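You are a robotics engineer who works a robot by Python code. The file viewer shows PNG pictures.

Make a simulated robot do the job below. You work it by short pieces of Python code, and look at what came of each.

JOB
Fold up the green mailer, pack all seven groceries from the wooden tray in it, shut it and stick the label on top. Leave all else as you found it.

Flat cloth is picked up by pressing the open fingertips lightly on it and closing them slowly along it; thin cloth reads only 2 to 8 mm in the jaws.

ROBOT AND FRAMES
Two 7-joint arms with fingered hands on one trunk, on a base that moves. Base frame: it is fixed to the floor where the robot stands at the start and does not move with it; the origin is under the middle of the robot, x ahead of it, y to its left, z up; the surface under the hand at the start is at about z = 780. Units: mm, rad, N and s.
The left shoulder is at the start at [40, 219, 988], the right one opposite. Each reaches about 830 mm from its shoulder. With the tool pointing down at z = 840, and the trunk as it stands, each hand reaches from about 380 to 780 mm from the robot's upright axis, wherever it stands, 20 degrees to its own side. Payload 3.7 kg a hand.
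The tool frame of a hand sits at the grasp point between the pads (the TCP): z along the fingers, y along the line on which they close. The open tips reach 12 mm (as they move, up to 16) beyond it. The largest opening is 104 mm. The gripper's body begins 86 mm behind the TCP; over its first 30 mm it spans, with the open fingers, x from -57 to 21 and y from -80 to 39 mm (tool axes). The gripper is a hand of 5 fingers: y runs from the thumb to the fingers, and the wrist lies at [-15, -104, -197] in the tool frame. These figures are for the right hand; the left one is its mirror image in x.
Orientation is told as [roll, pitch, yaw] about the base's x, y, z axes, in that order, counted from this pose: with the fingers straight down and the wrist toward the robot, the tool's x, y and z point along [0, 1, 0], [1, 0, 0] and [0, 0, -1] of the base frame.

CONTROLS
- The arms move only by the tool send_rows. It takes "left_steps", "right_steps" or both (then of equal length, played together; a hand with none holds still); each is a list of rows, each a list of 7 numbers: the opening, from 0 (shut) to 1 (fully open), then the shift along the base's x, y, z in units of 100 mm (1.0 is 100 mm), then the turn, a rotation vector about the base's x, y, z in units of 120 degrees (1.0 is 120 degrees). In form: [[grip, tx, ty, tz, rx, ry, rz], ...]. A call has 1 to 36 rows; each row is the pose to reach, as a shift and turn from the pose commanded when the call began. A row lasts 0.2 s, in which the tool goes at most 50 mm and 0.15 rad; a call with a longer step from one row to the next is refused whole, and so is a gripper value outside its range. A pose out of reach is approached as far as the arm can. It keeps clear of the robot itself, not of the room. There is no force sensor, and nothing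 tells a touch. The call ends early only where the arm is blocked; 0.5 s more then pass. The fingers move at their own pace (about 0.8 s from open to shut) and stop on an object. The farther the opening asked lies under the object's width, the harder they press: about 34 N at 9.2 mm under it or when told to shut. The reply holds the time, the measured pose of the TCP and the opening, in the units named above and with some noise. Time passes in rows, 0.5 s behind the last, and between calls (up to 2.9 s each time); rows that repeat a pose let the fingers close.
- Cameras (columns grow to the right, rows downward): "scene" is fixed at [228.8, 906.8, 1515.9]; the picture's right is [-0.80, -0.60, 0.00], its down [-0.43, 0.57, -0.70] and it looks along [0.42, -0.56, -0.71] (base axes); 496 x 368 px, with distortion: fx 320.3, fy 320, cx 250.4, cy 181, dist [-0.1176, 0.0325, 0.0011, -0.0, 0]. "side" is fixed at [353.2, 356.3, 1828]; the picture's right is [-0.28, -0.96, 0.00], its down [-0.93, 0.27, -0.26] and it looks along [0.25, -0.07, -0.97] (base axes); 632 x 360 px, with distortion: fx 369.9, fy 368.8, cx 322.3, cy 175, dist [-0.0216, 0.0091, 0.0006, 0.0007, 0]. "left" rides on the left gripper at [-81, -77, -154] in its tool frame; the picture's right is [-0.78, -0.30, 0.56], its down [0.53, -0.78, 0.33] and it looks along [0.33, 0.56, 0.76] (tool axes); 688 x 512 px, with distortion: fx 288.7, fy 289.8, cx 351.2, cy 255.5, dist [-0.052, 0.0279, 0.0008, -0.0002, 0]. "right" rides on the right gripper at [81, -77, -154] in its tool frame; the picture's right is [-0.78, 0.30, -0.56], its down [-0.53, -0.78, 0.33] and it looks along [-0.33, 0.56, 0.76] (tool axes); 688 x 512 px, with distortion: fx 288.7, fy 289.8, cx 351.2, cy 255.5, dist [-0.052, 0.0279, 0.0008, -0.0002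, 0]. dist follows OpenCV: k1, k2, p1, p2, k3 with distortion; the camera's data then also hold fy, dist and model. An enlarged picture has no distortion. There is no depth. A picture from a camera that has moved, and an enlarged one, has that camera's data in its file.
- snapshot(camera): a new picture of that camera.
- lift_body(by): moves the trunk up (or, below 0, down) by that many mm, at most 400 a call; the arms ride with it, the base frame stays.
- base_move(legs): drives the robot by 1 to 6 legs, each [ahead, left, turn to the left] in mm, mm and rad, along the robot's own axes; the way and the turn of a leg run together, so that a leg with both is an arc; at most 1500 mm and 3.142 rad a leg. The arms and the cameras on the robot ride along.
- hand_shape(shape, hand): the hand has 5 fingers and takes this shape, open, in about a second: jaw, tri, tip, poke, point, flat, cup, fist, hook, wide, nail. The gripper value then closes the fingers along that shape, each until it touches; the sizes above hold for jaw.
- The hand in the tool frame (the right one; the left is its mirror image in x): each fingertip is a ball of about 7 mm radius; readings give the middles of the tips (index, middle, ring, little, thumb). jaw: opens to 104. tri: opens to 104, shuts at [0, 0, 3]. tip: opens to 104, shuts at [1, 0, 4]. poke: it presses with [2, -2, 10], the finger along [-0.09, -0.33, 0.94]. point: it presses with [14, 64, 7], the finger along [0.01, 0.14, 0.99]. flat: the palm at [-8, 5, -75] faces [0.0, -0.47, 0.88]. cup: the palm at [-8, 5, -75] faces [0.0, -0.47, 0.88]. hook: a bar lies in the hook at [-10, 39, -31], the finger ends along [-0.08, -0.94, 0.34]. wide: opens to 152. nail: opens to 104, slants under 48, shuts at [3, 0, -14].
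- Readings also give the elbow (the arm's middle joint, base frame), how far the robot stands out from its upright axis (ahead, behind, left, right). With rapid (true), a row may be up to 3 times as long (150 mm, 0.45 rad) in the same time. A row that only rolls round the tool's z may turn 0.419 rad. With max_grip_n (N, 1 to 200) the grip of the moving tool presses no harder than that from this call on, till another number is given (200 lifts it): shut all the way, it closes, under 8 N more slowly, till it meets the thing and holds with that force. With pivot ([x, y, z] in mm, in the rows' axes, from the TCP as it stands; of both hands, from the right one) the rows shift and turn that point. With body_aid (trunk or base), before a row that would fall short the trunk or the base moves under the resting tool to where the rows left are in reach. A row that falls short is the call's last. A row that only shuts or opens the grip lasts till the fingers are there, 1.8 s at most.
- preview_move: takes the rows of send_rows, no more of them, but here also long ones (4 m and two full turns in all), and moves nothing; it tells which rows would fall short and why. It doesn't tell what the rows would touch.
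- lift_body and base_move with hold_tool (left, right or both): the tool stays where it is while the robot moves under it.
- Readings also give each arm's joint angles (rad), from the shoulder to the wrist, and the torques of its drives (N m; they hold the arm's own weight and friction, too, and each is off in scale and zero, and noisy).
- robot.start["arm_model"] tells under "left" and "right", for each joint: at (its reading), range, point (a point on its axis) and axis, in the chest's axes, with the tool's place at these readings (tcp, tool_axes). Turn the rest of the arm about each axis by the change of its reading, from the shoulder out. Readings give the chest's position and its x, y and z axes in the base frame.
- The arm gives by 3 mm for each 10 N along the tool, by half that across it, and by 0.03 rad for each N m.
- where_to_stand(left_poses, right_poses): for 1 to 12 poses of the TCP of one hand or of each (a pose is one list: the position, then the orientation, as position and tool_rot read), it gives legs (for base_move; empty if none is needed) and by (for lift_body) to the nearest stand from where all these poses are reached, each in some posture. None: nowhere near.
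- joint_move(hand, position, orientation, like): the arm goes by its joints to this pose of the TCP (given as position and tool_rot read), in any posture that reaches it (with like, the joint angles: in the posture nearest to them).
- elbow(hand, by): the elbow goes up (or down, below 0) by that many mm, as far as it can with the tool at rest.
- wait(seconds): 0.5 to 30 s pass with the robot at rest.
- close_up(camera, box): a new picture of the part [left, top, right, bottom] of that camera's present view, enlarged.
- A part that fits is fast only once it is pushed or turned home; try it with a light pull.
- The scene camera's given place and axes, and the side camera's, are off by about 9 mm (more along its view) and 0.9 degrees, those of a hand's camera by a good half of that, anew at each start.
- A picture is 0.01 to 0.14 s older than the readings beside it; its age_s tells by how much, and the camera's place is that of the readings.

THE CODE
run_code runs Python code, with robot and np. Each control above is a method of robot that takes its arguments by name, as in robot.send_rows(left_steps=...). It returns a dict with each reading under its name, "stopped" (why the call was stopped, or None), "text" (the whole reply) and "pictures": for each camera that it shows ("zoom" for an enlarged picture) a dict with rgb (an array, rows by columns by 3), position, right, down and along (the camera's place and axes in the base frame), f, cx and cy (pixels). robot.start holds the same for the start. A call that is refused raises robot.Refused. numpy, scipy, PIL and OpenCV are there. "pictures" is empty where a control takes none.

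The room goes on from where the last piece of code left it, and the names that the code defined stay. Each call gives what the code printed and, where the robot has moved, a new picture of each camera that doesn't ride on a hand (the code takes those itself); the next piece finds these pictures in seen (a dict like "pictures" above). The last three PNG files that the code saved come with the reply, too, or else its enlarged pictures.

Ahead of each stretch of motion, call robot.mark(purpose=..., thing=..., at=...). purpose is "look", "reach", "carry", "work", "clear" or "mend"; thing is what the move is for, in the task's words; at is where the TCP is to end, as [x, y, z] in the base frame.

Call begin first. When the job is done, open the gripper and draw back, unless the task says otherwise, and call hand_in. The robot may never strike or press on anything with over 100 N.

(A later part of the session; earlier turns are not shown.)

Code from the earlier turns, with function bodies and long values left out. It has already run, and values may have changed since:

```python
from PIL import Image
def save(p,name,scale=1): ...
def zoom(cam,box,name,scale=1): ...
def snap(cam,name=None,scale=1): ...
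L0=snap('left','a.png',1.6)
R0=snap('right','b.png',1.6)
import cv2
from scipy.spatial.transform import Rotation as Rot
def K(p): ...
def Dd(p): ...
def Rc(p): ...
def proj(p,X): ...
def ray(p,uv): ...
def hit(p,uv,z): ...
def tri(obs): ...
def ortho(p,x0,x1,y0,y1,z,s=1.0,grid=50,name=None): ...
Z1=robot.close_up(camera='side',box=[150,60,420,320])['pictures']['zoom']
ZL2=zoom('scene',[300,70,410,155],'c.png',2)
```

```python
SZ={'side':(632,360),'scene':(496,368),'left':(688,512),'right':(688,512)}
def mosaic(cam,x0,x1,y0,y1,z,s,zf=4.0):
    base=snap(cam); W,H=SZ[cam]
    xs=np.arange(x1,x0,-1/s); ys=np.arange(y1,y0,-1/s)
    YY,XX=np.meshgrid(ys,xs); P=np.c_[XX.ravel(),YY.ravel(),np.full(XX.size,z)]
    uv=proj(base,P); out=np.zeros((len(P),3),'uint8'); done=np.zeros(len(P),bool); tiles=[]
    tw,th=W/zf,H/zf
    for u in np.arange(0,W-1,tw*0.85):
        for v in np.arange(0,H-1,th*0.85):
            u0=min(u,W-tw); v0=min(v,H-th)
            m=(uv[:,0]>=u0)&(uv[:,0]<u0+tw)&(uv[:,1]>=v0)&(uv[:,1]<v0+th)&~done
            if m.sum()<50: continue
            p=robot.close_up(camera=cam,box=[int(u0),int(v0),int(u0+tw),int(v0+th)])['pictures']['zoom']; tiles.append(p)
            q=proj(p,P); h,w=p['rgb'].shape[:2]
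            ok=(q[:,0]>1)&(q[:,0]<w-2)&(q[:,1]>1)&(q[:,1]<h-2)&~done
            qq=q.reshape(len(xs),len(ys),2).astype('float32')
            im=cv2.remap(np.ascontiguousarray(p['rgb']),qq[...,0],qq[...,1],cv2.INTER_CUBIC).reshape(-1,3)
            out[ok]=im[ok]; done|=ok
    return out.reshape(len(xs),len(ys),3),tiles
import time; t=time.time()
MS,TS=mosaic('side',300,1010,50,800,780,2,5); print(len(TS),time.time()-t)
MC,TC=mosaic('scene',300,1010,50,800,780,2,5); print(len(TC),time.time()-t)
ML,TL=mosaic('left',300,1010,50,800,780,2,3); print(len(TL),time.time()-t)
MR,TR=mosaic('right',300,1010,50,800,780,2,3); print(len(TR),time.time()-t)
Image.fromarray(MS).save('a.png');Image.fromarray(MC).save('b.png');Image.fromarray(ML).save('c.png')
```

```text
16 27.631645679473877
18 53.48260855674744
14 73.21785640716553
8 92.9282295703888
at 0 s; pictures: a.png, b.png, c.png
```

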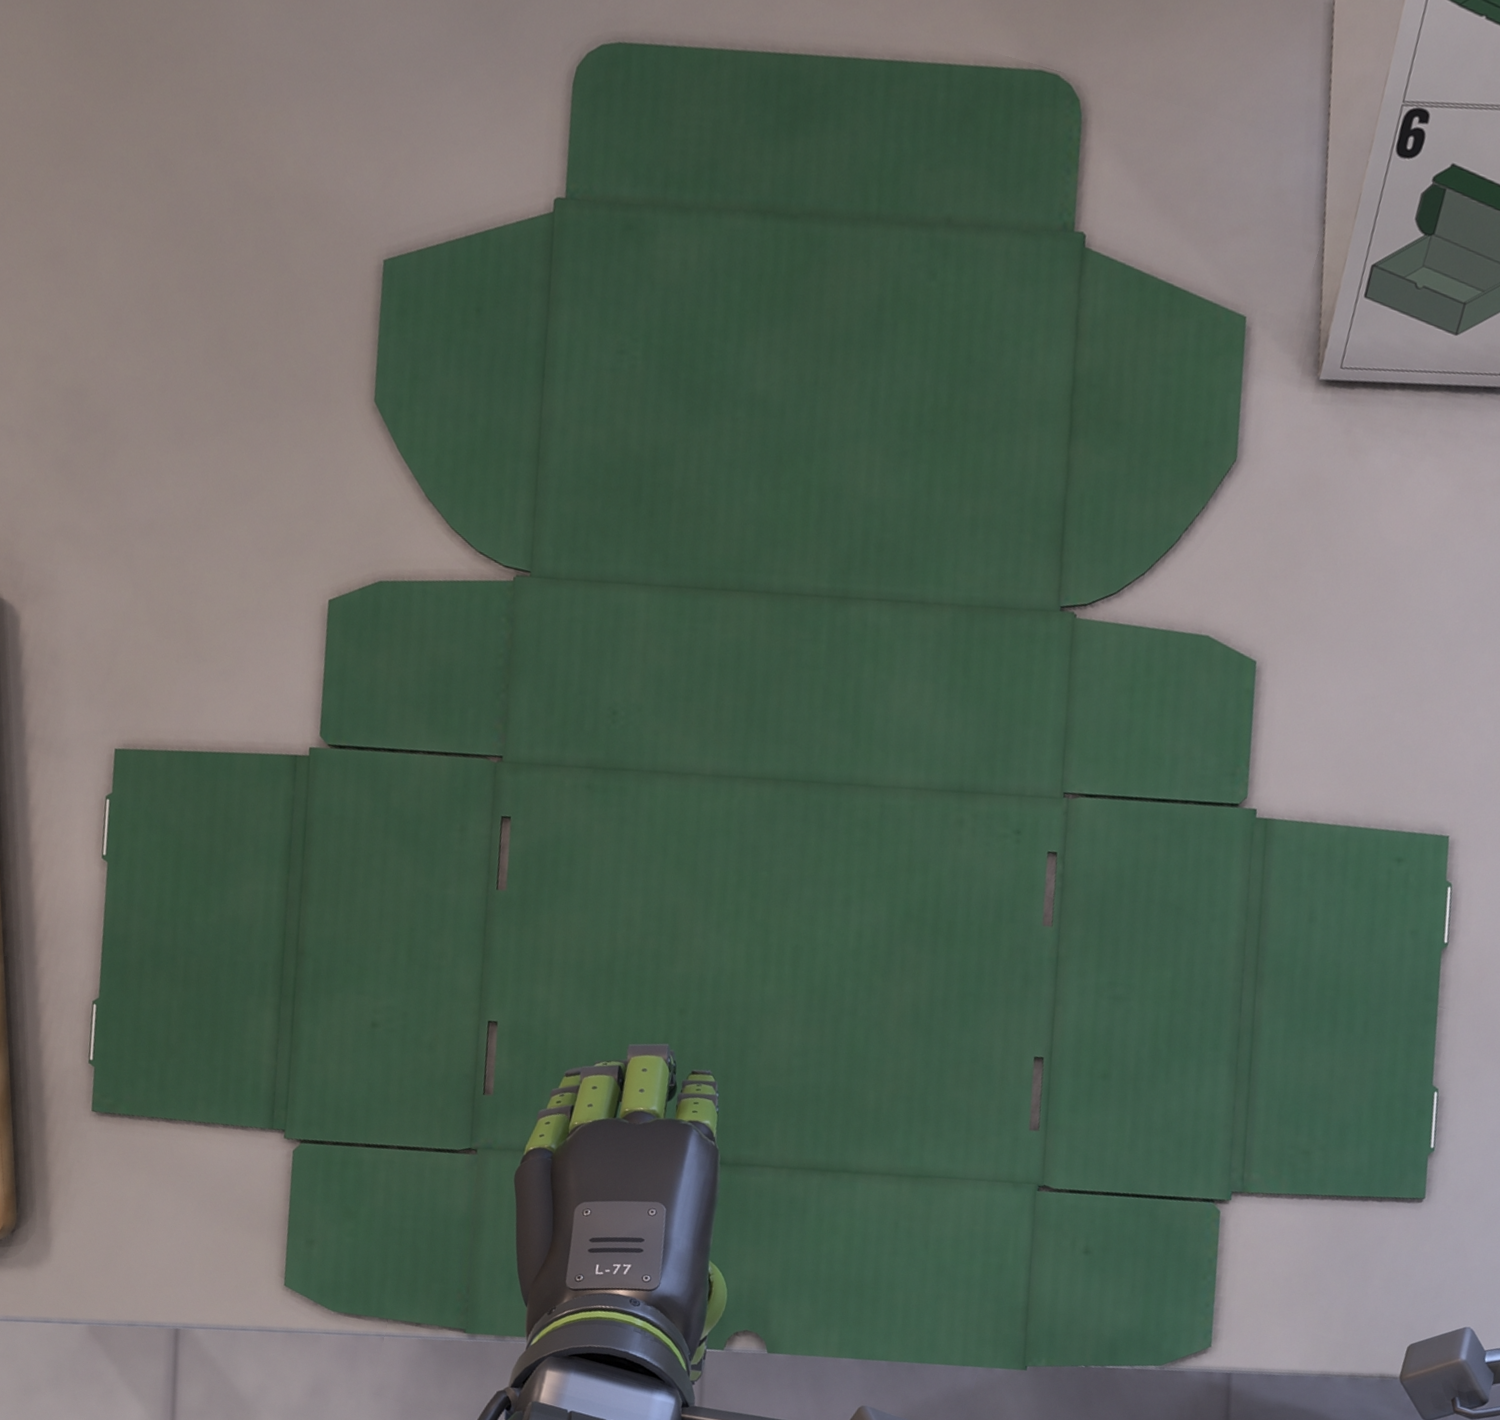

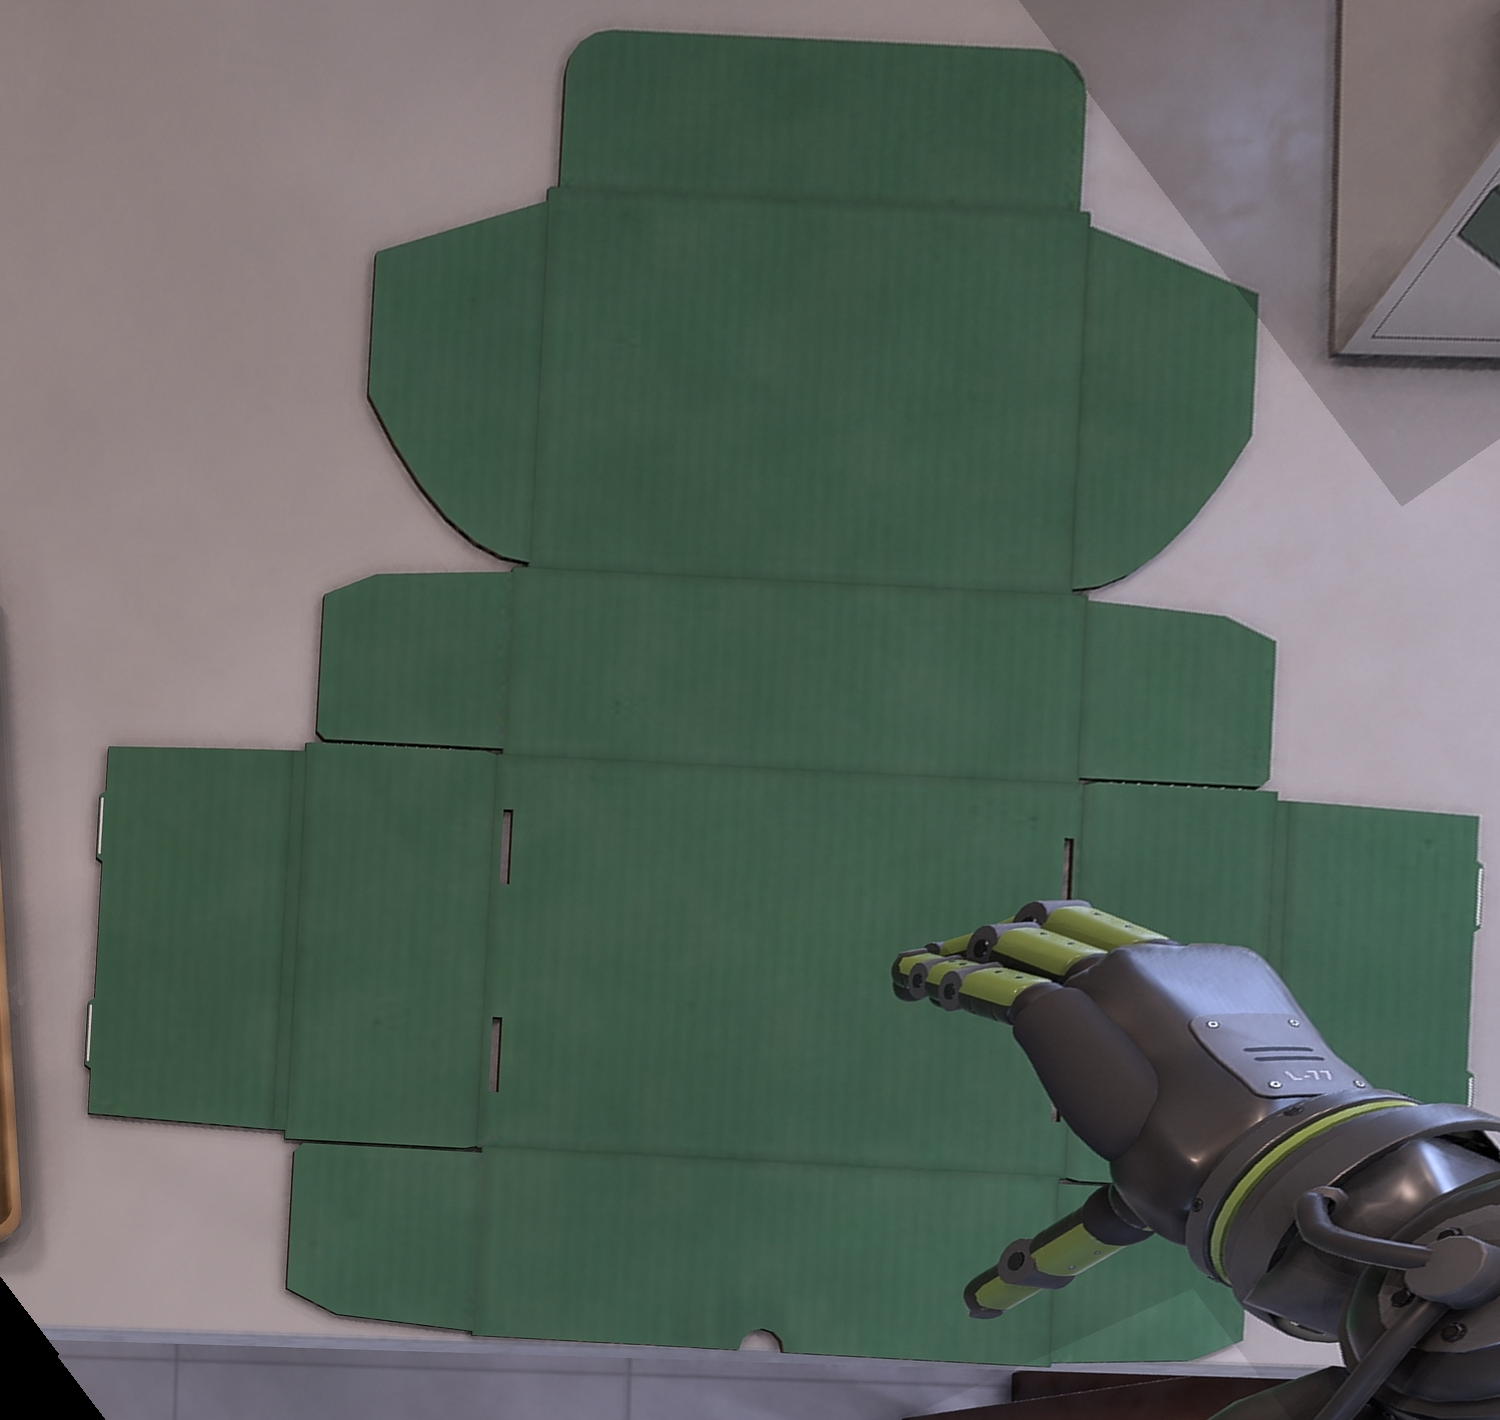

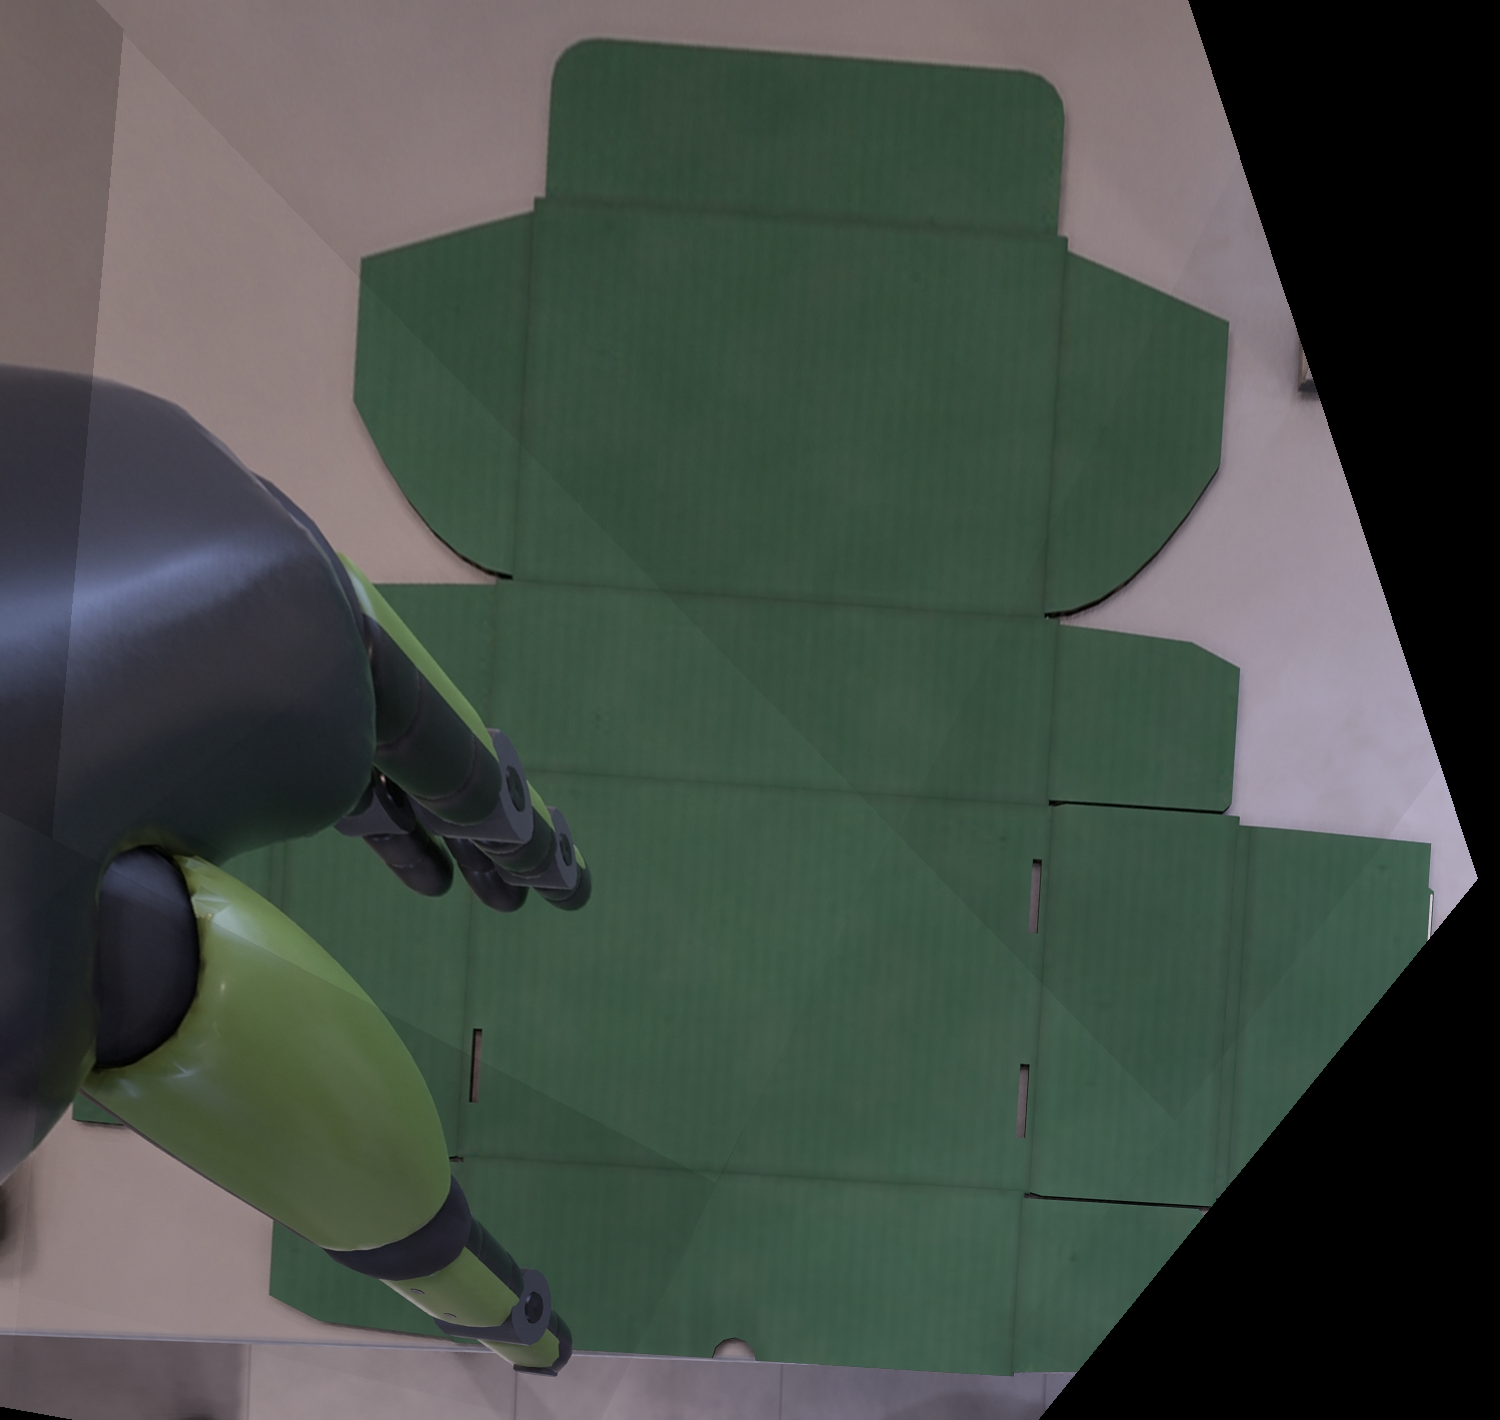

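```python
Image.fromarray(MR).save('a.png')
HS=zoom('scene',[270,150,380,235],'b.png',2)
HS2=zoom('side',[400,170,520,280],'c.png',2)
```

```text
at 0 s; pictures: a.png, b.png, c.png
```

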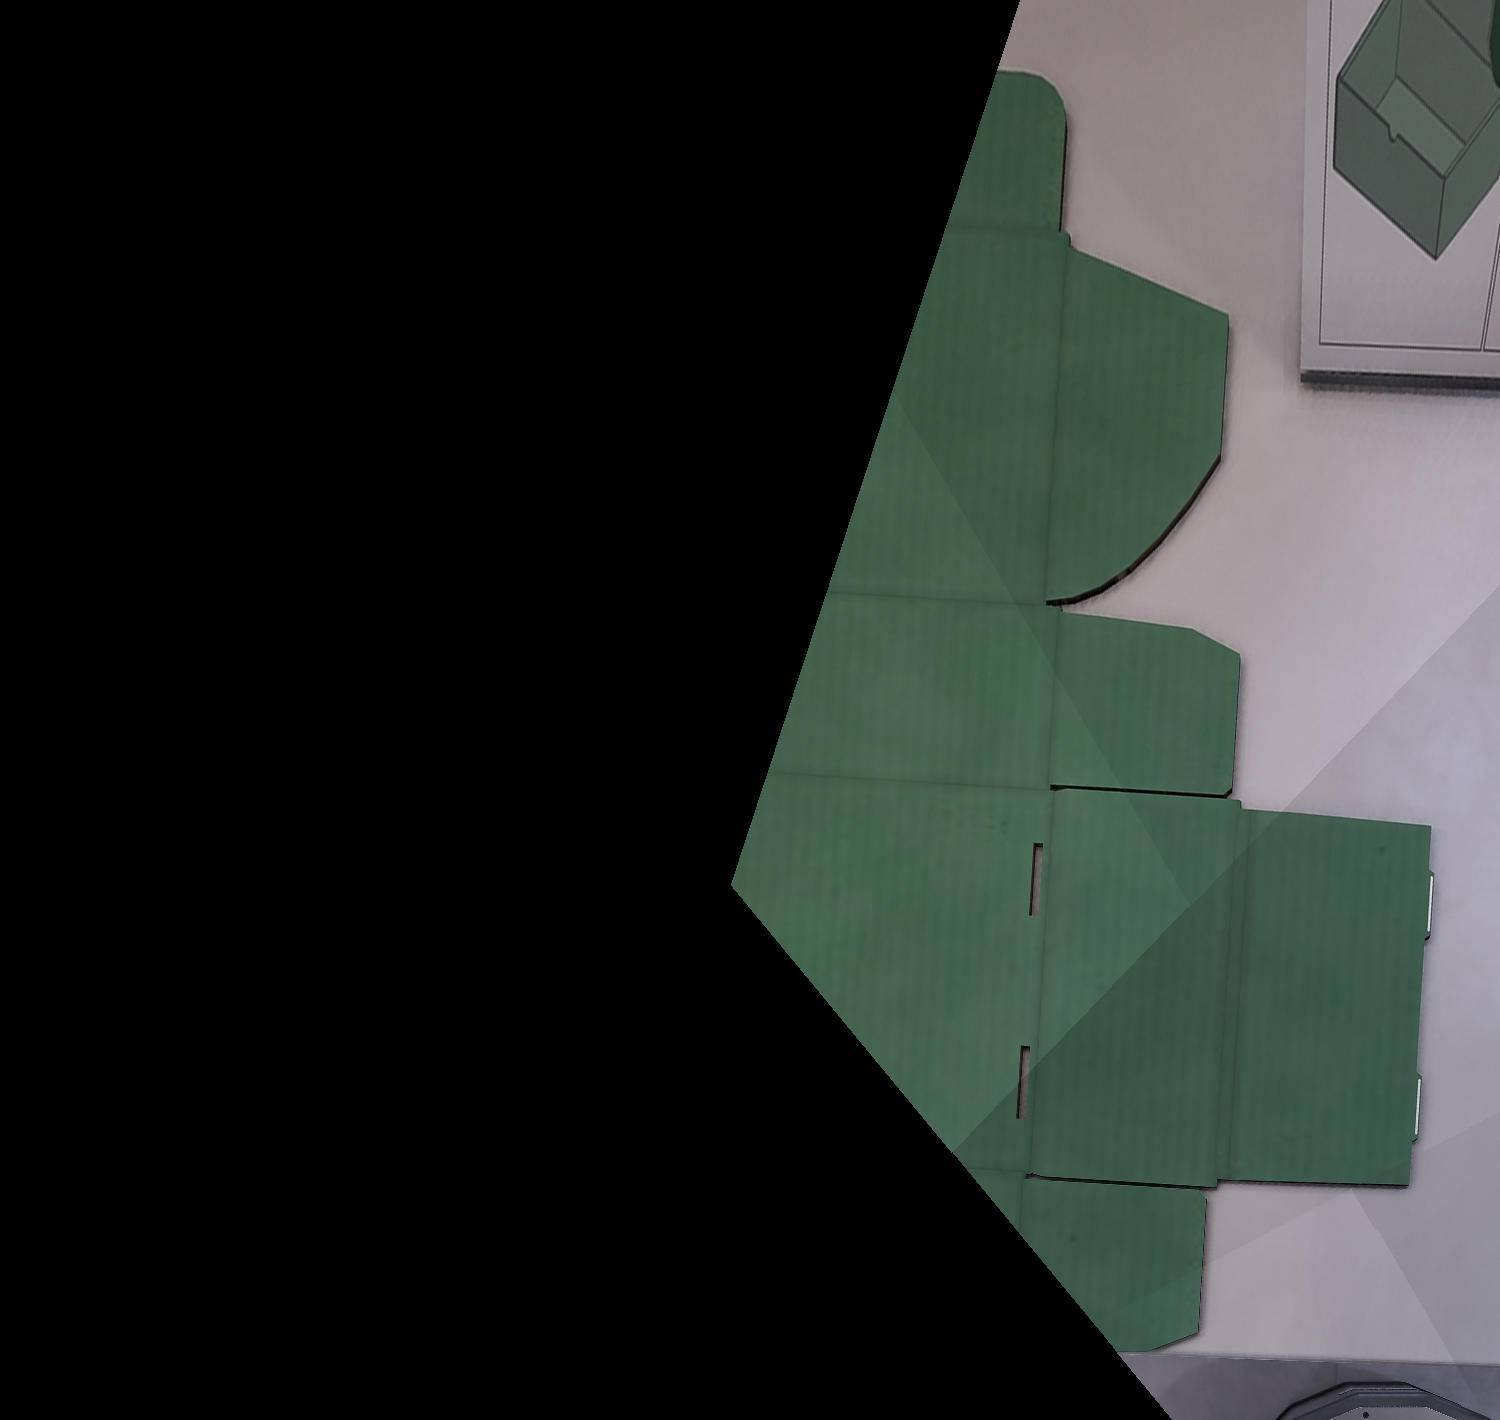

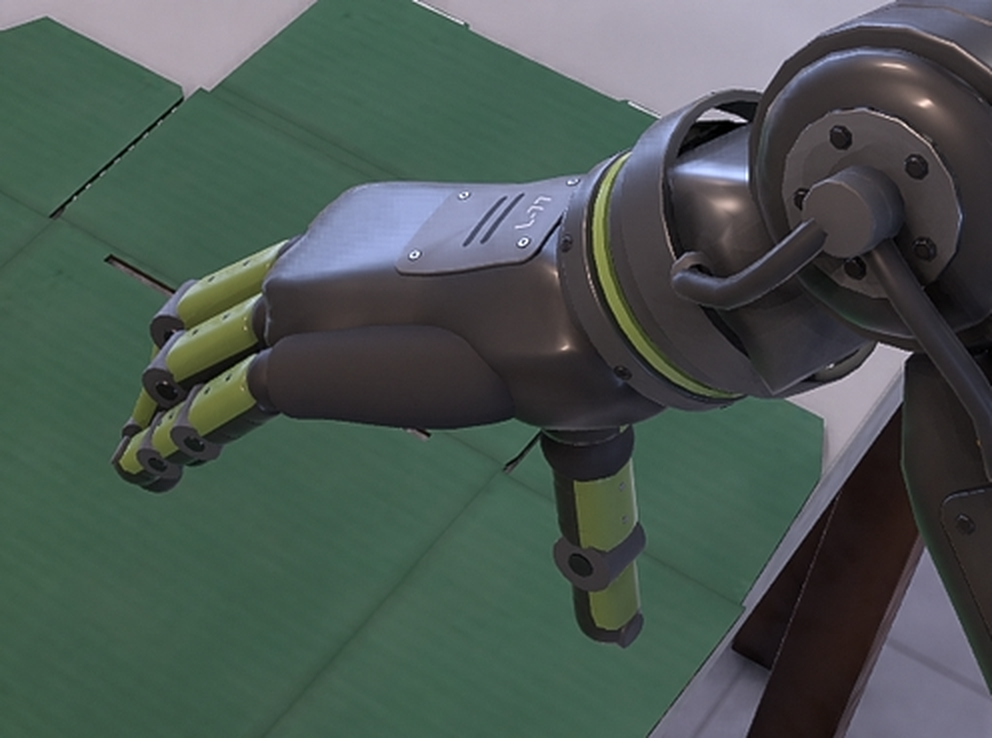

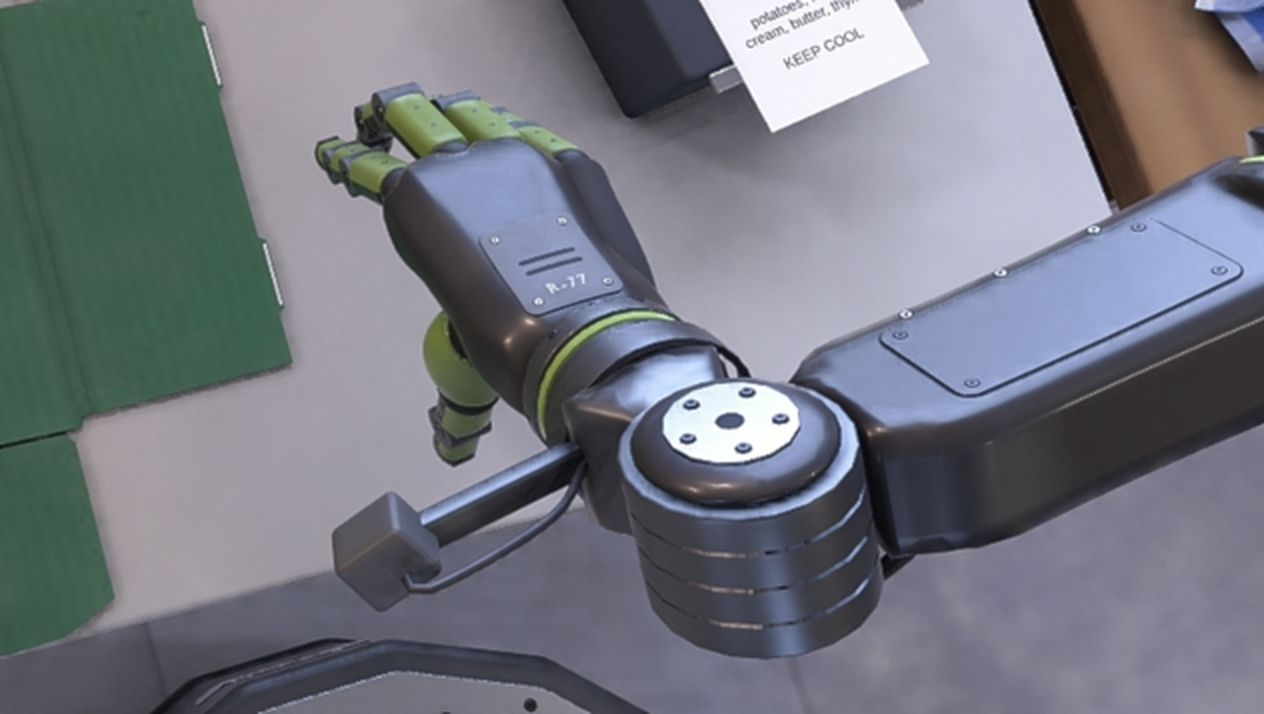

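```python
from scipy.optimize import least_squares
F={'side':{1:(384,261),2:(375,401),3:(1246,317),4:(1236,460),5:(380,581),6:(329,600),7:(1208,635),8:(1256,661),9:(115,749),10:(92,1111),11:(1449,836),12:(1424,1198),13:(310,748),14:(285,1138),15:(1256,809),16:(1231,1199),17:(285,1286),18:(1211,1346),19:(555,198),20:(1085,233),21:(504,853),22:(490,1058),23:(1050,889),24:(1037,1094)},
'scene':{1:(376,253),2:(368,395),3:(1259,294),4:(1251,435),5:(378,574),6:(325,594),7:(1226,616),8:(1276,642),9:(109,746),10:(89,1113),11:(1479,816),13:(306,743),14:(286,1138),15:(1277,792),17:(287,1288),18:(1242,1340),19:(549,187),20:(1090,212),21:(507,847),22:(496,1054)},
'left':{1:(361,258),2:(354,401),3:(1229,322),4:(1219,466),7:(1193,642),8:(1240,668),10:(73,1118),11:(1431,843),15:(1240,817),17:(270,1294),19:(535,198),20:(1068,237),22:(476,1065),23:(1035,896),24:(1023,1101)},
'right':{3:(1229,315),4:(1220,457),7:(1192,629),8:(1240,654),11:(1431,826),12:(1409,1184),15:(1241,800),16:(1217,1187),18:(1198,1332),20:(1070,233),23:(1036,879),24:(1023,1082)}}
NOM={'side':TS[0],'scene':TC[0],'left':TL[0],'right':TR[0]}
for c,T in (('left',TL),('right',TR)): print(c,[np.round(t['position'],1) for t in T[:4]])
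# observations as directions in the camera frame
OBS=[]
for c in F:
    p=NOM[c]
    for k,(u,v) in F[c].items():
        X=np.array([1010-v/2,800-u/2,780.]); d=Rc(p)@(X-p['position']); OBS.append((c,p['position'].copy(),Rc(p),k,d/np.linalg.norm(d)))
R0m=np.array([[0,1,0],[1,0,0],[0,0,-1.]]).T
def toolR(rpy): return Rot.from_euler('xyz',rpy).as_matrix()@R0m
def tipsW(st,h): return np.array(st[h+'_position'])+np.array(st[h+'_fingertips'])@toolR(st[h+'_tool_rot']).T
def draw(p,pts,name,scale=2,r=7,col=(255,0,0)):
    im=np.array(Image.fromarray(p['rgb']).resize((int(p['rgb'].shape[1]*scale),int(p['rgb'].shape[0]*scale)),Image.LANCZOS))
    for X in pts:
        q=(proj(p,X)[0]+0.5)*scale-0.5; dep=(X-p['position'])@Rc(p)[2]
        if dep>1: cv2.circle(im,(int(round(q[0])),int(round(q[1]))),max(2,int(r*p['f']*scale/dep)),col,1)
    Image.fromarray(im).save(name)
st0=robot.start
tp=np.r_[tipsW(st0,'left'),tipsW(st0,'right')]
HL=zoom('left',[270,200,430,450],'a.png'); draw(HL,tp,'a.png',2)
draw(HS,tp,'b.png',2); draw(HS2,tp,'c.png',2)
```

```text
left [array([ 315.2,  361.4, 1094.7]), array([ 315.2,  361.4, 1094.7]), array([ 315.2,  361.4, 1094.7]), array([ 315.2,  361.4, 1094.7])]
right [array([ 342.7,  156. , 1069.5]), array([ 342.7,  156. , 1069.5]), array([ 342.7,  156. , 1069.5]), array([ 342.7,  156. , 1069.5])]
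at 0 s; pictures: a.png, b.png, c.png
```

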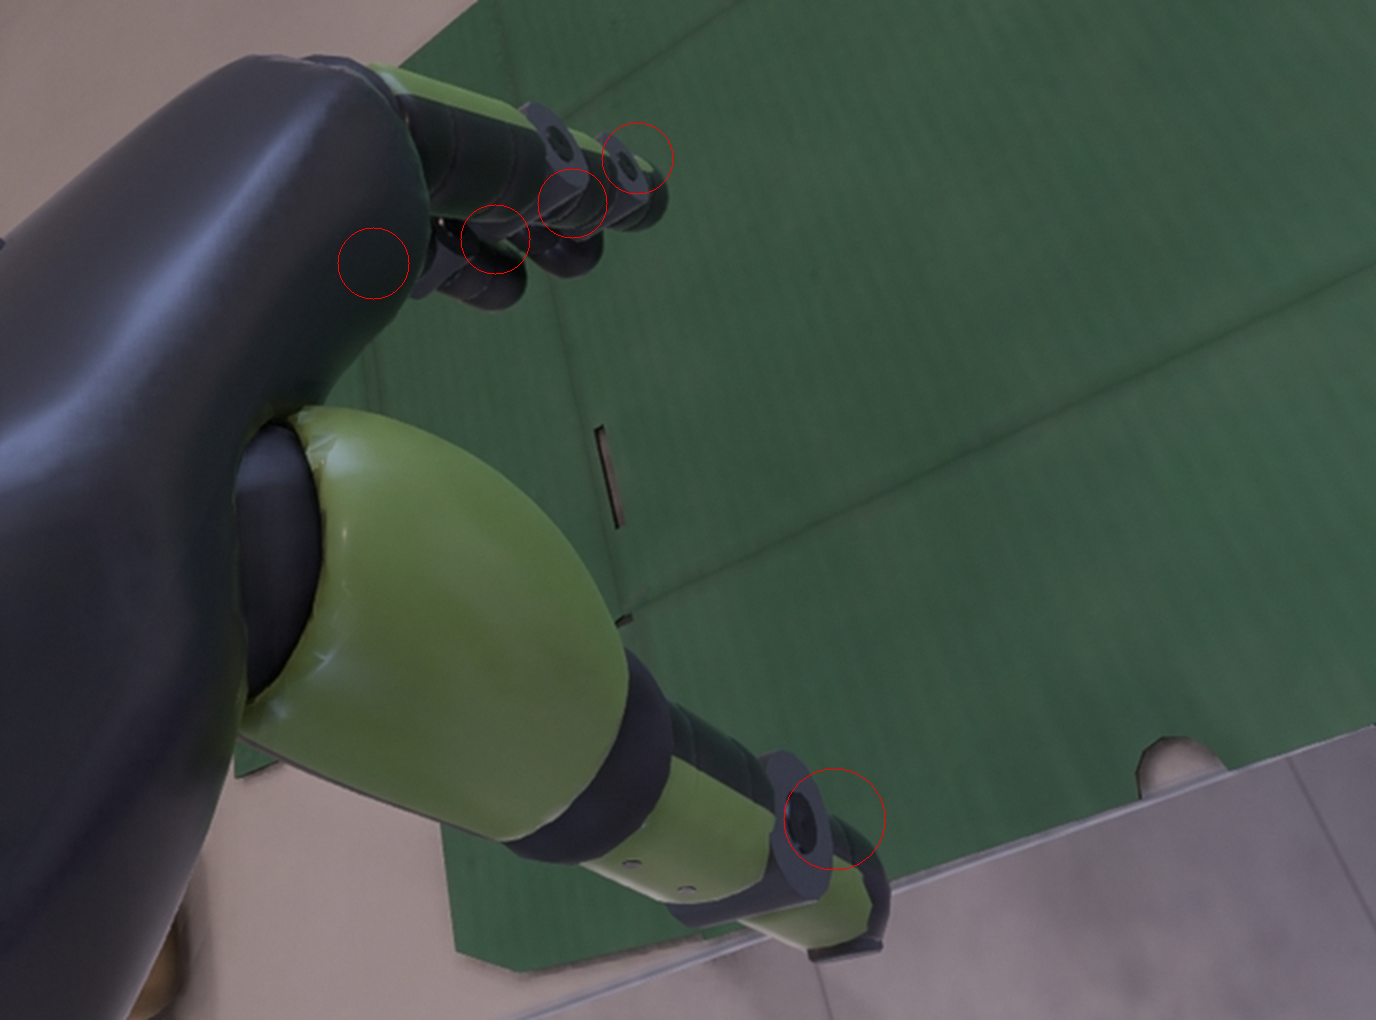

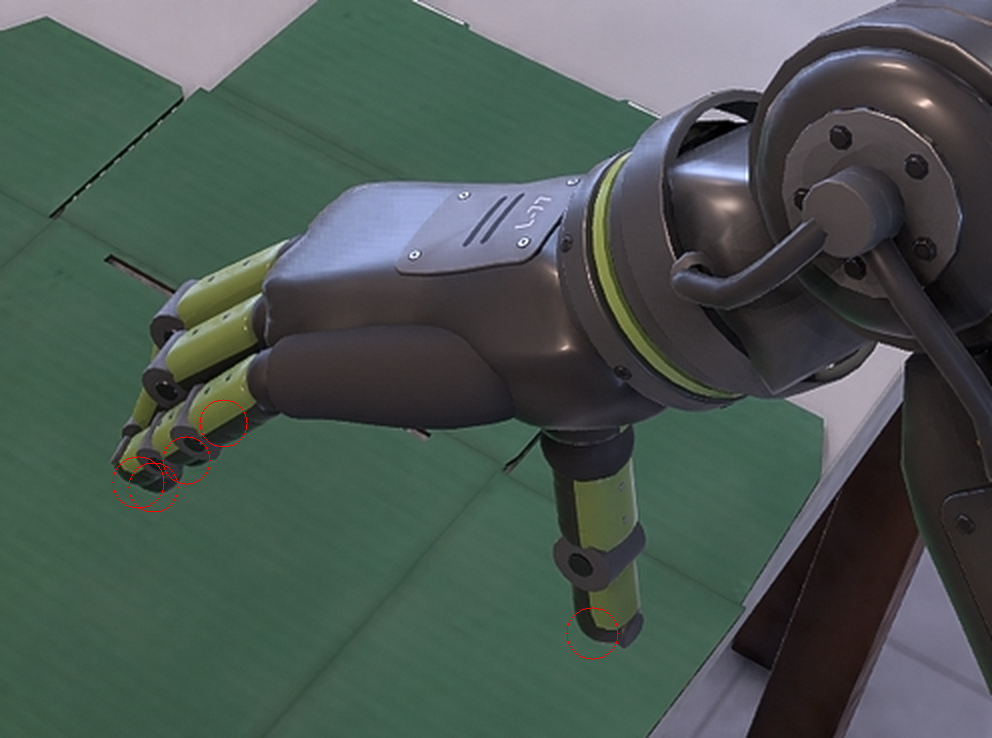

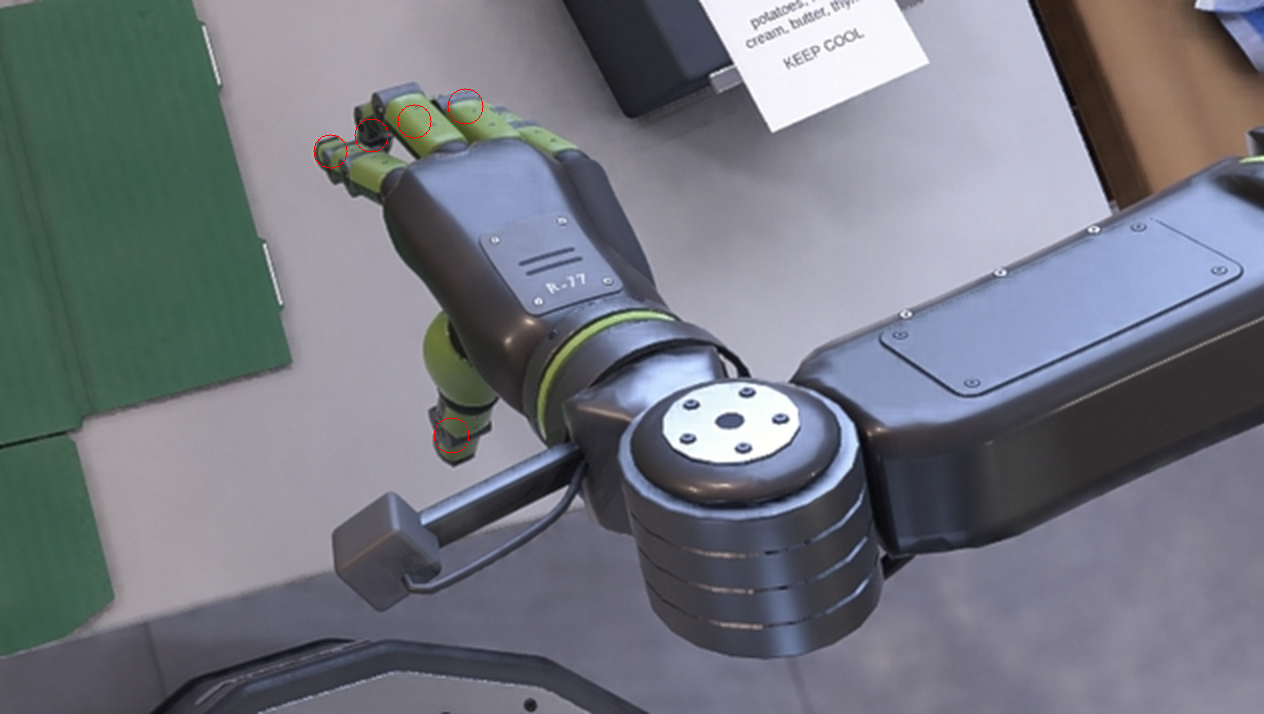

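```python
HR=zoom('right',[260,190,420,440],'a.png'); draw(HR,tp,'a.png',2)
draw(ZL2,tp,'b.png',2)
H3=zoom('scene',[330,95,400,150],'c.png'); draw(H3,tp,'c.png',2)
```

```text
at 0 s; pictures: a.png, b.png, c.png
```

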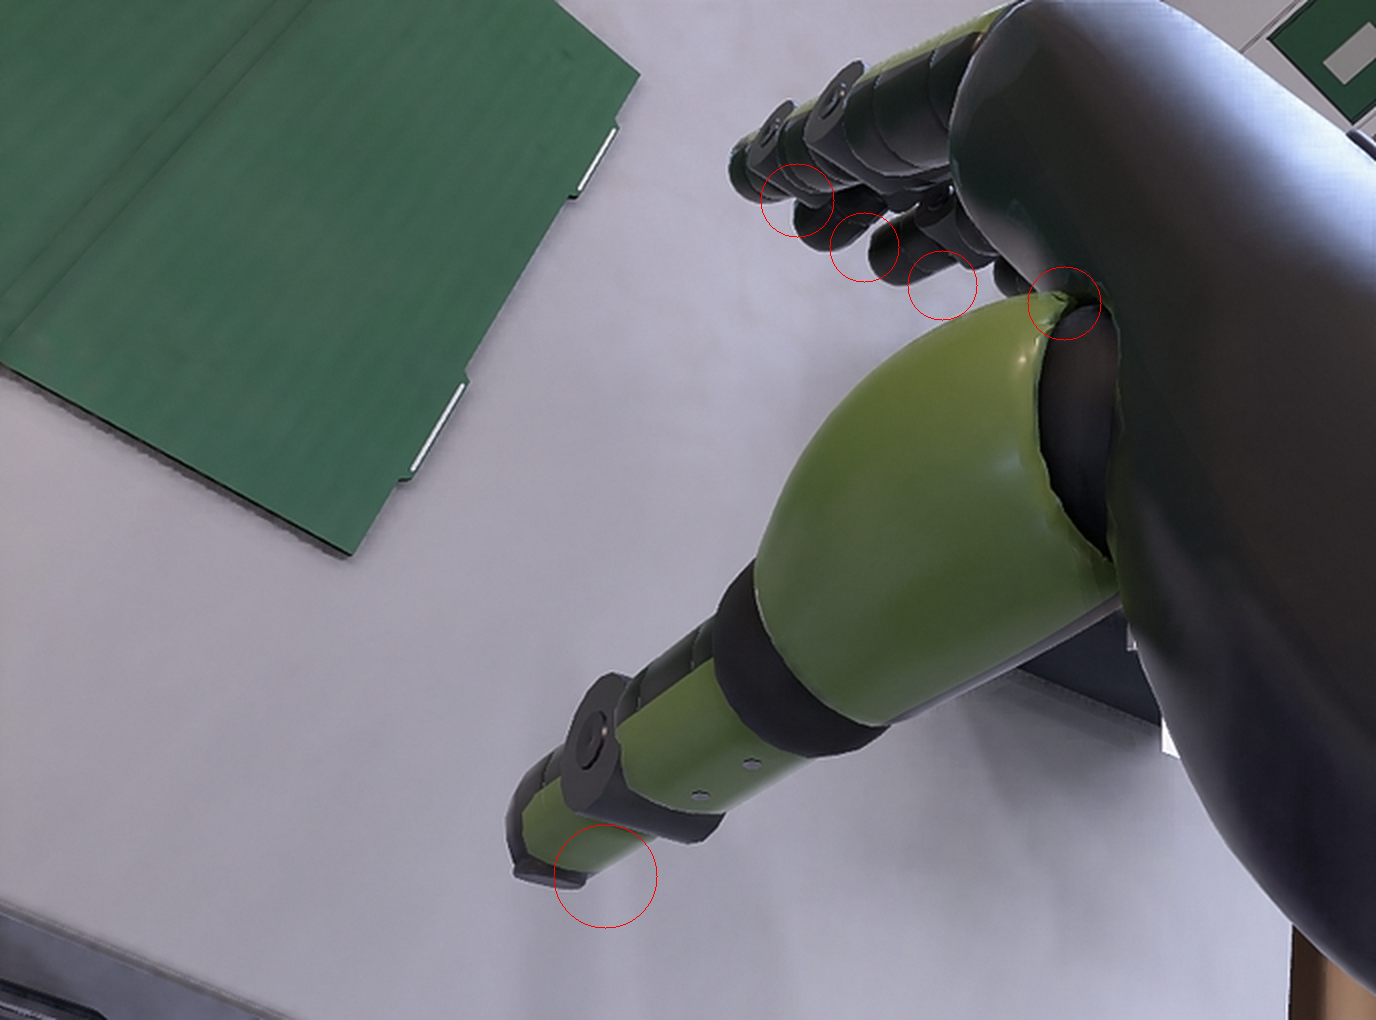

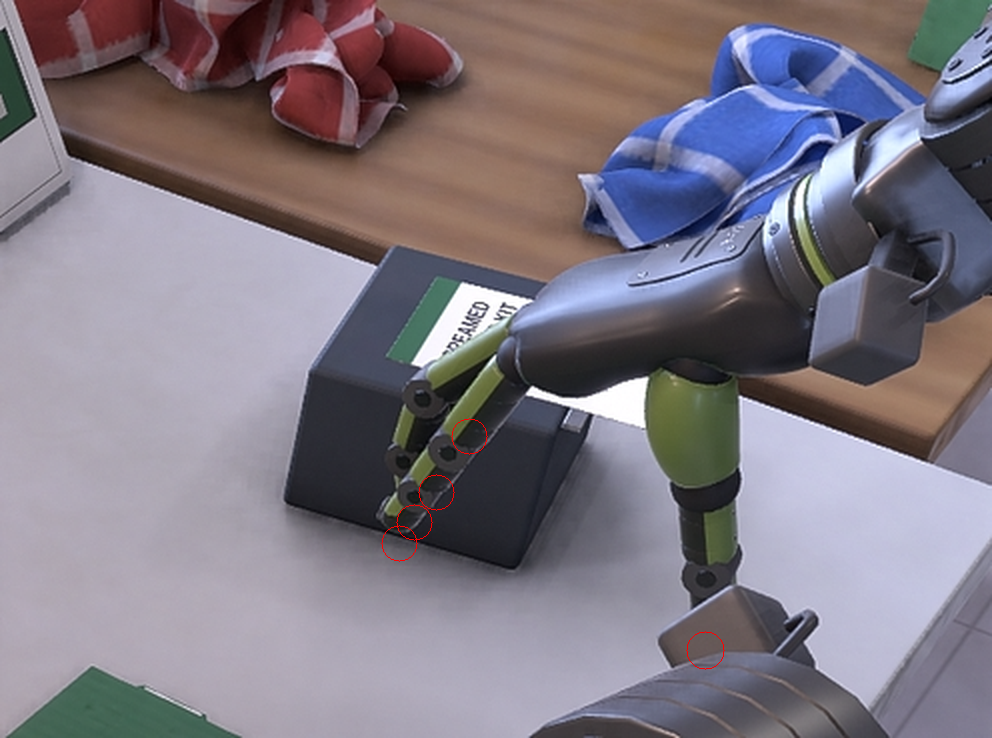

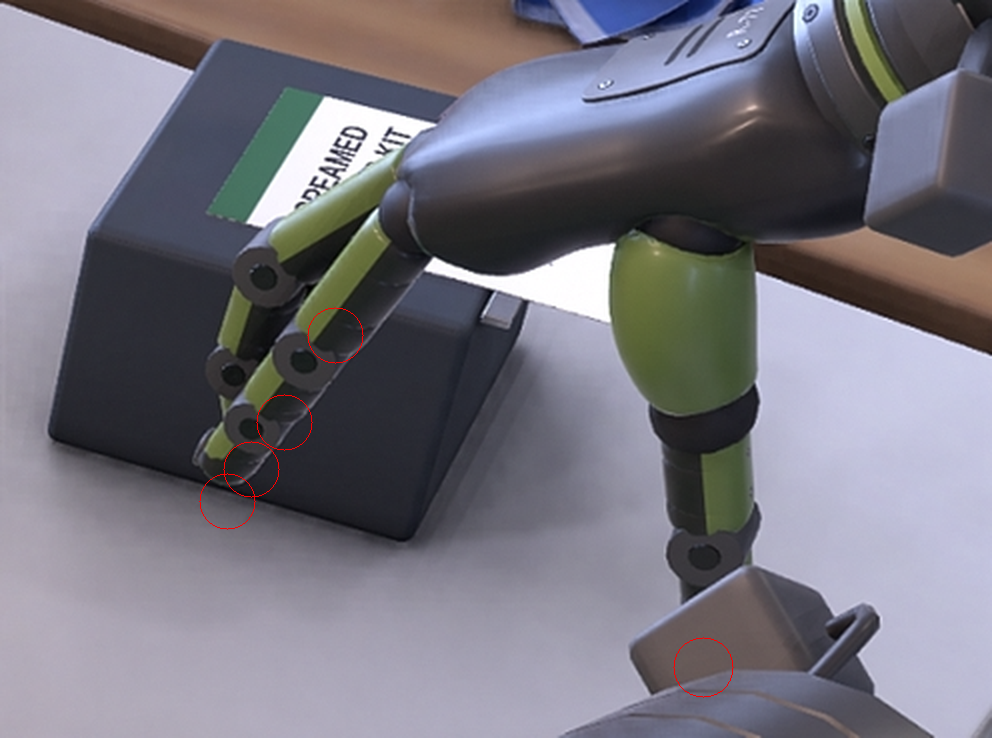

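```python
def dcam(p,uv,scale=1):
    uv=(np.array(uv,float)+0.5)/scale-0.5
    return Rc(p)@ray(p,uv)[0]
tl,tr=tipsW(st0,'left'),tipsW(st0,'right')
KN=[]
for c,p,l in (('left',HL,[(tl[0],(636,199)),(tl[1],(570,245)),(tl[2],(493,277)),(tl[4],(838,893))]),
              ('right',HR,[(tr[0],(763,170)),(tr[1],(826,218)),(tr[2],(901,253)),(tr[4],(556,826))]),
              ('scene',HS,[(tl[4],(602,614))]),('scene',H3,[(tr[0],(229,457))]),('side',HS2,[(tr[0],(333,154)),(tr[4],(453,447))])):
    for X,uv in l: KN.append((c,p['position'].copy(),Rc(p),X,dcam(p,uv,2)))
CAMS=['side','scene','left','right']
def corr(pos,R,q):  # q: shift in camera axes (mm), rotation in camera axes
    return pos+R.T@q[:3], Rot.from_rotvec(q[3:]).as_matrix()@R
def resid(q6,pos,R,X,d):
    P,RR=corr(pos,R,q6); v=RR@(X-P); n=np.linalg.norm(v); return (v-d*n)
ids=list(range(1,25))
def fun(x,zs):
    Q={c:x[6*i:6*i+6] for i,c in enumerate(CAMS)}; z0=x[24]; P=x[25:].reshape(-1,3); r=[]
    for c,pos,R,k,d in OBS: r+=list(resid(Q[c],pos,R,P[k-1],d)/0.4)
    for c,pos,R,X,d in KN: r+=list(resid(Q[c],pos,R,X,d)/1.0)
    for c in CAMS:
        s=1 if c in('side','scene') else 0.6
        r+=list(Q[c][:3]/(np.array([6,6,10])*s))+list(Q[c][3:]/(0.01*s))
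    r+=list((P[:,2]-z0)/zs); r.append((z0-783)/4)
    return np.array(r)
P0=np.array([[1010-F['side'][k][1]/2,800-F['side'][k][0]/2,782] for k in ids])
for zs in (3,0.2):
    s=least_squares(fun,np.r_[np.zeros(24),783,P0.ravel()],args=(zs,),x_scale='jac')
    x=s.x; print(zs,s.cost,x[24]); cov=np.linalg.inv(s.jac.T@s.jac); print('sd z0',cov[24,24]**.5,'sd pt',np.sqrt(np.diag(cov)[25+63:25+66]))
    for i,c in enumerate(CAMS): print(c,np.round(x[6*i:6*i+3],1),np.round(x[6*i+3:6*i+6],4))
    PB=x[25:].reshape(-1,3); print(np.round(PB[:,2],1))
CQ={c:x[6*i:6*i+6].copy() for i,c in enumerate(CAMS)}
cen=PB[20:24].mean(0); v=(PB[20]+PB[21]-PB[22]-PB[23]+PB[8]+PB[9]-PB[10]-PB[11]); ang=np.arctan2(-v[0],v[1]); print(cen,ang,np.degrees(ang))
Rb=Rot.from_euler('z',ang).as_matrix()
for k in ids: print(k,np.round((PB[k-1]-cen)@Rb,1))
```

```text
3 27.43190714145864 782.1885094583151
sd z0 1.3312711662753038 sd pt [0.91858107 1.01067497 1.27698093]
side [-1.2 -3.  -2.1] [0.0003 0.0004 0.0016]
scene [ 5.9  1.6 11.3] [ 0.0024  0.0058 -0.0151]
left [-1.7 -8.   0.1] [-0.0006 -0.0097  0.0009]
right [ 5.6  5.9 -4.5] [-0.0005 -0.0044 -0.0003]
[782.2 781.6 782.6 781.8 783.2 782.4 782.5 782.5 782.6 781.8 782.8 782.7
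 781.6 782.  781.8 781.3 781.7 781.9 781.7 781.8 782.5 782.4 782.2 782.5]
0.2 32.23310980516166 782.3321840828899
sd z0 1.0508084681532253 sd pt [0.83368047 0.91313054 1.06248824]
side [-1.6 -3.3 -2. ] [ 0.0006 -0.      0.0017]
scene [ 6.2  1.6 11.6] [ 0.0024  0.006  -0.0152]
left [-1.6 -8.1 -0. ] [-0.0006 -0.0091  0.0007]
right [ 5.7  6.  -4.4] [-0.0008 -0.004  -0.0007]
[782.4 782.3 782.4 782.3 782.4 782.3 782.4 782.4 782.4 782.3 782.4 782.3
 782.3 782.3 782.3 782.3 782.3 782.3 782.3 782.3 782.4 782.4 782.3 782.4]
[525.44840161 415.60516044 782.35344793] -0.06371711025002275 -3.650721500096061
1 [342.8 216.2   0. ]
2 [ 2.725e+02  2.161e+02 -1.000e-01]
3 [ 3.431e+02 -2.159e+02  1.000e-01]
4 [ 2.720e+02 -2.155e+02 -1.000e-01]
5 [183.1 207.2   0. ]
6 [172.  232.3  -0. ]
7 [ 183.  -207.5    0. ]
8 [ 171.7 -232.3    0. ]
9 [ 90.9 334.3   0. ]
10 [-90.6 334.1  -0. ]
11 [  90.9 -334.2    0. ]
12 [ -90.5 -333.8   -0. ]
13 [ 97.6 237.3  -0. ]
14 [-97.9 236.9  -0. ]
15 [ 9.790e+01 -2.371e+02 -1.000e-01]
16 [ -97.7 -237.4   -0. ]
17 [-1.717e+02  2.322e+02 -1.000e-01]
18 [-1.715e+02 -2.323e+02 -1.000e-01]
19 [ 3.797e+02  1.329e+02 -1.000e-01]
20 [ 3.799e+02 -1.327e+02 -1.000e-01]
21 [ 51.3 136.7  -0. ]
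22 [-51.3 136.9   0. ]
23 [  51.3 -136.7   -0. ]
24 [ -51.4 -136.9   -0. ]
at 0 s; pictures: none, as the robot has not moved
```

```python
def fix(p,cam):
    q=dict(p); P,R=corr(np.array(p['position'],float),Rc(p),CQ[cam]); q['position']=P; q['right'],q['down'],q['along']=R; q['cam']=cam; return q
def snap(cam,name=None,scale=1):
    r=robot.snapshot(camera=cam); p=fix(r['pictures'][cam],cam)
    if name: save(p,name,scale)
    return p
def zoom(cam,box,name=None,scale=1):
    r=robot.close_up(camera=cam,box=[int(b) for b in box]); p=fix(r['pictures']['zoom'],cam)
    if name: save(p,name,scale)
    return p
def rect(tiles,O,A,B,a0,a1,b0,b1,s,grid=10,name=None):
    # rows: a from a1 down to a0, columns: b from b1 down to b0
    aa=np.arange(a1,a0,-1/s); bb=np.arange(b1,b0,-1/s); BB,AA=np.meshgrid(bb,aa)
    P=np.array(O)+AA.reshape(-1,1)*np.array(A)+BB.reshape(-1,1)*np.array(B)
    out=np.zeros((len(P),3),'uint8'); done=np.zeros(len(P),bool)
    for p in tiles:
        q=proj(p,P); h,w=p['rgb'].shape[:2]
        ok=(q[:,0]>1)&(q[:,0]<w-2)&(q[:,1]>1)&(q[:,1]<h-2)&~done
        if not ok.any(): continue
        qq=q.reshape(len(aa),len(bb),2).astype('float32')
        im=cv2.remap(np.ascontiguousarray(p['rgb']),qq[...,0],qq[...,1],cv2.INTER_CUBIC).reshape(-1,3); out[ok]=im[ok]; done|=ok
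    im=out.reshape(len(aa),len(bb),3).copy()
    if grid:
        for a in range(int(np.ceil(a0/grid))*grid,int(a1)+1,grid):
            r=int(round((a1-a)*s)); cv2.line(im,(0,r),(8,r),(255,255,0),1); cv2.putText(im,str(a),(10,r+4),0,0.38,(255,255,0),1)
        for b in range(int(np.ceil(b0/grid))*grid,int(b1)+1,grid):
            c=int(round((b1-b)*s)); cv2.line(im,(c,0),(c,8),(255,255,0),1); cv2.putText(im,str(b),(c-10,20),0,0.38,(255,255,0),1)
    if name: Image.fromarray(im).save(name)
    return im
TSf=[fix(t,'side') for t in TS]; TRf=[fix(t,'right') for t in TR]
im=rect(TSf,cen,Rb[:,0],Rb[:,1],-200,470,-350,10,2,20)
Image.fromarray(np.clip((im.astype(float)-20)*1.9,0,255).astype('uint8')).save('a.png')
im=rect(TRf,cen,Rb[:,0],Rb[:,1],-120,20,-345,-120,6,10)
Image.fromarray(np.clip((im.astype(float)-20)*1.7,0,255).astype('uint8')).save('b.png')
zz=zoom('right',[290,370,330,415],'c.png',1.5)
```

```text
at 0 s; pictures: a.png, b.png, c.png
```

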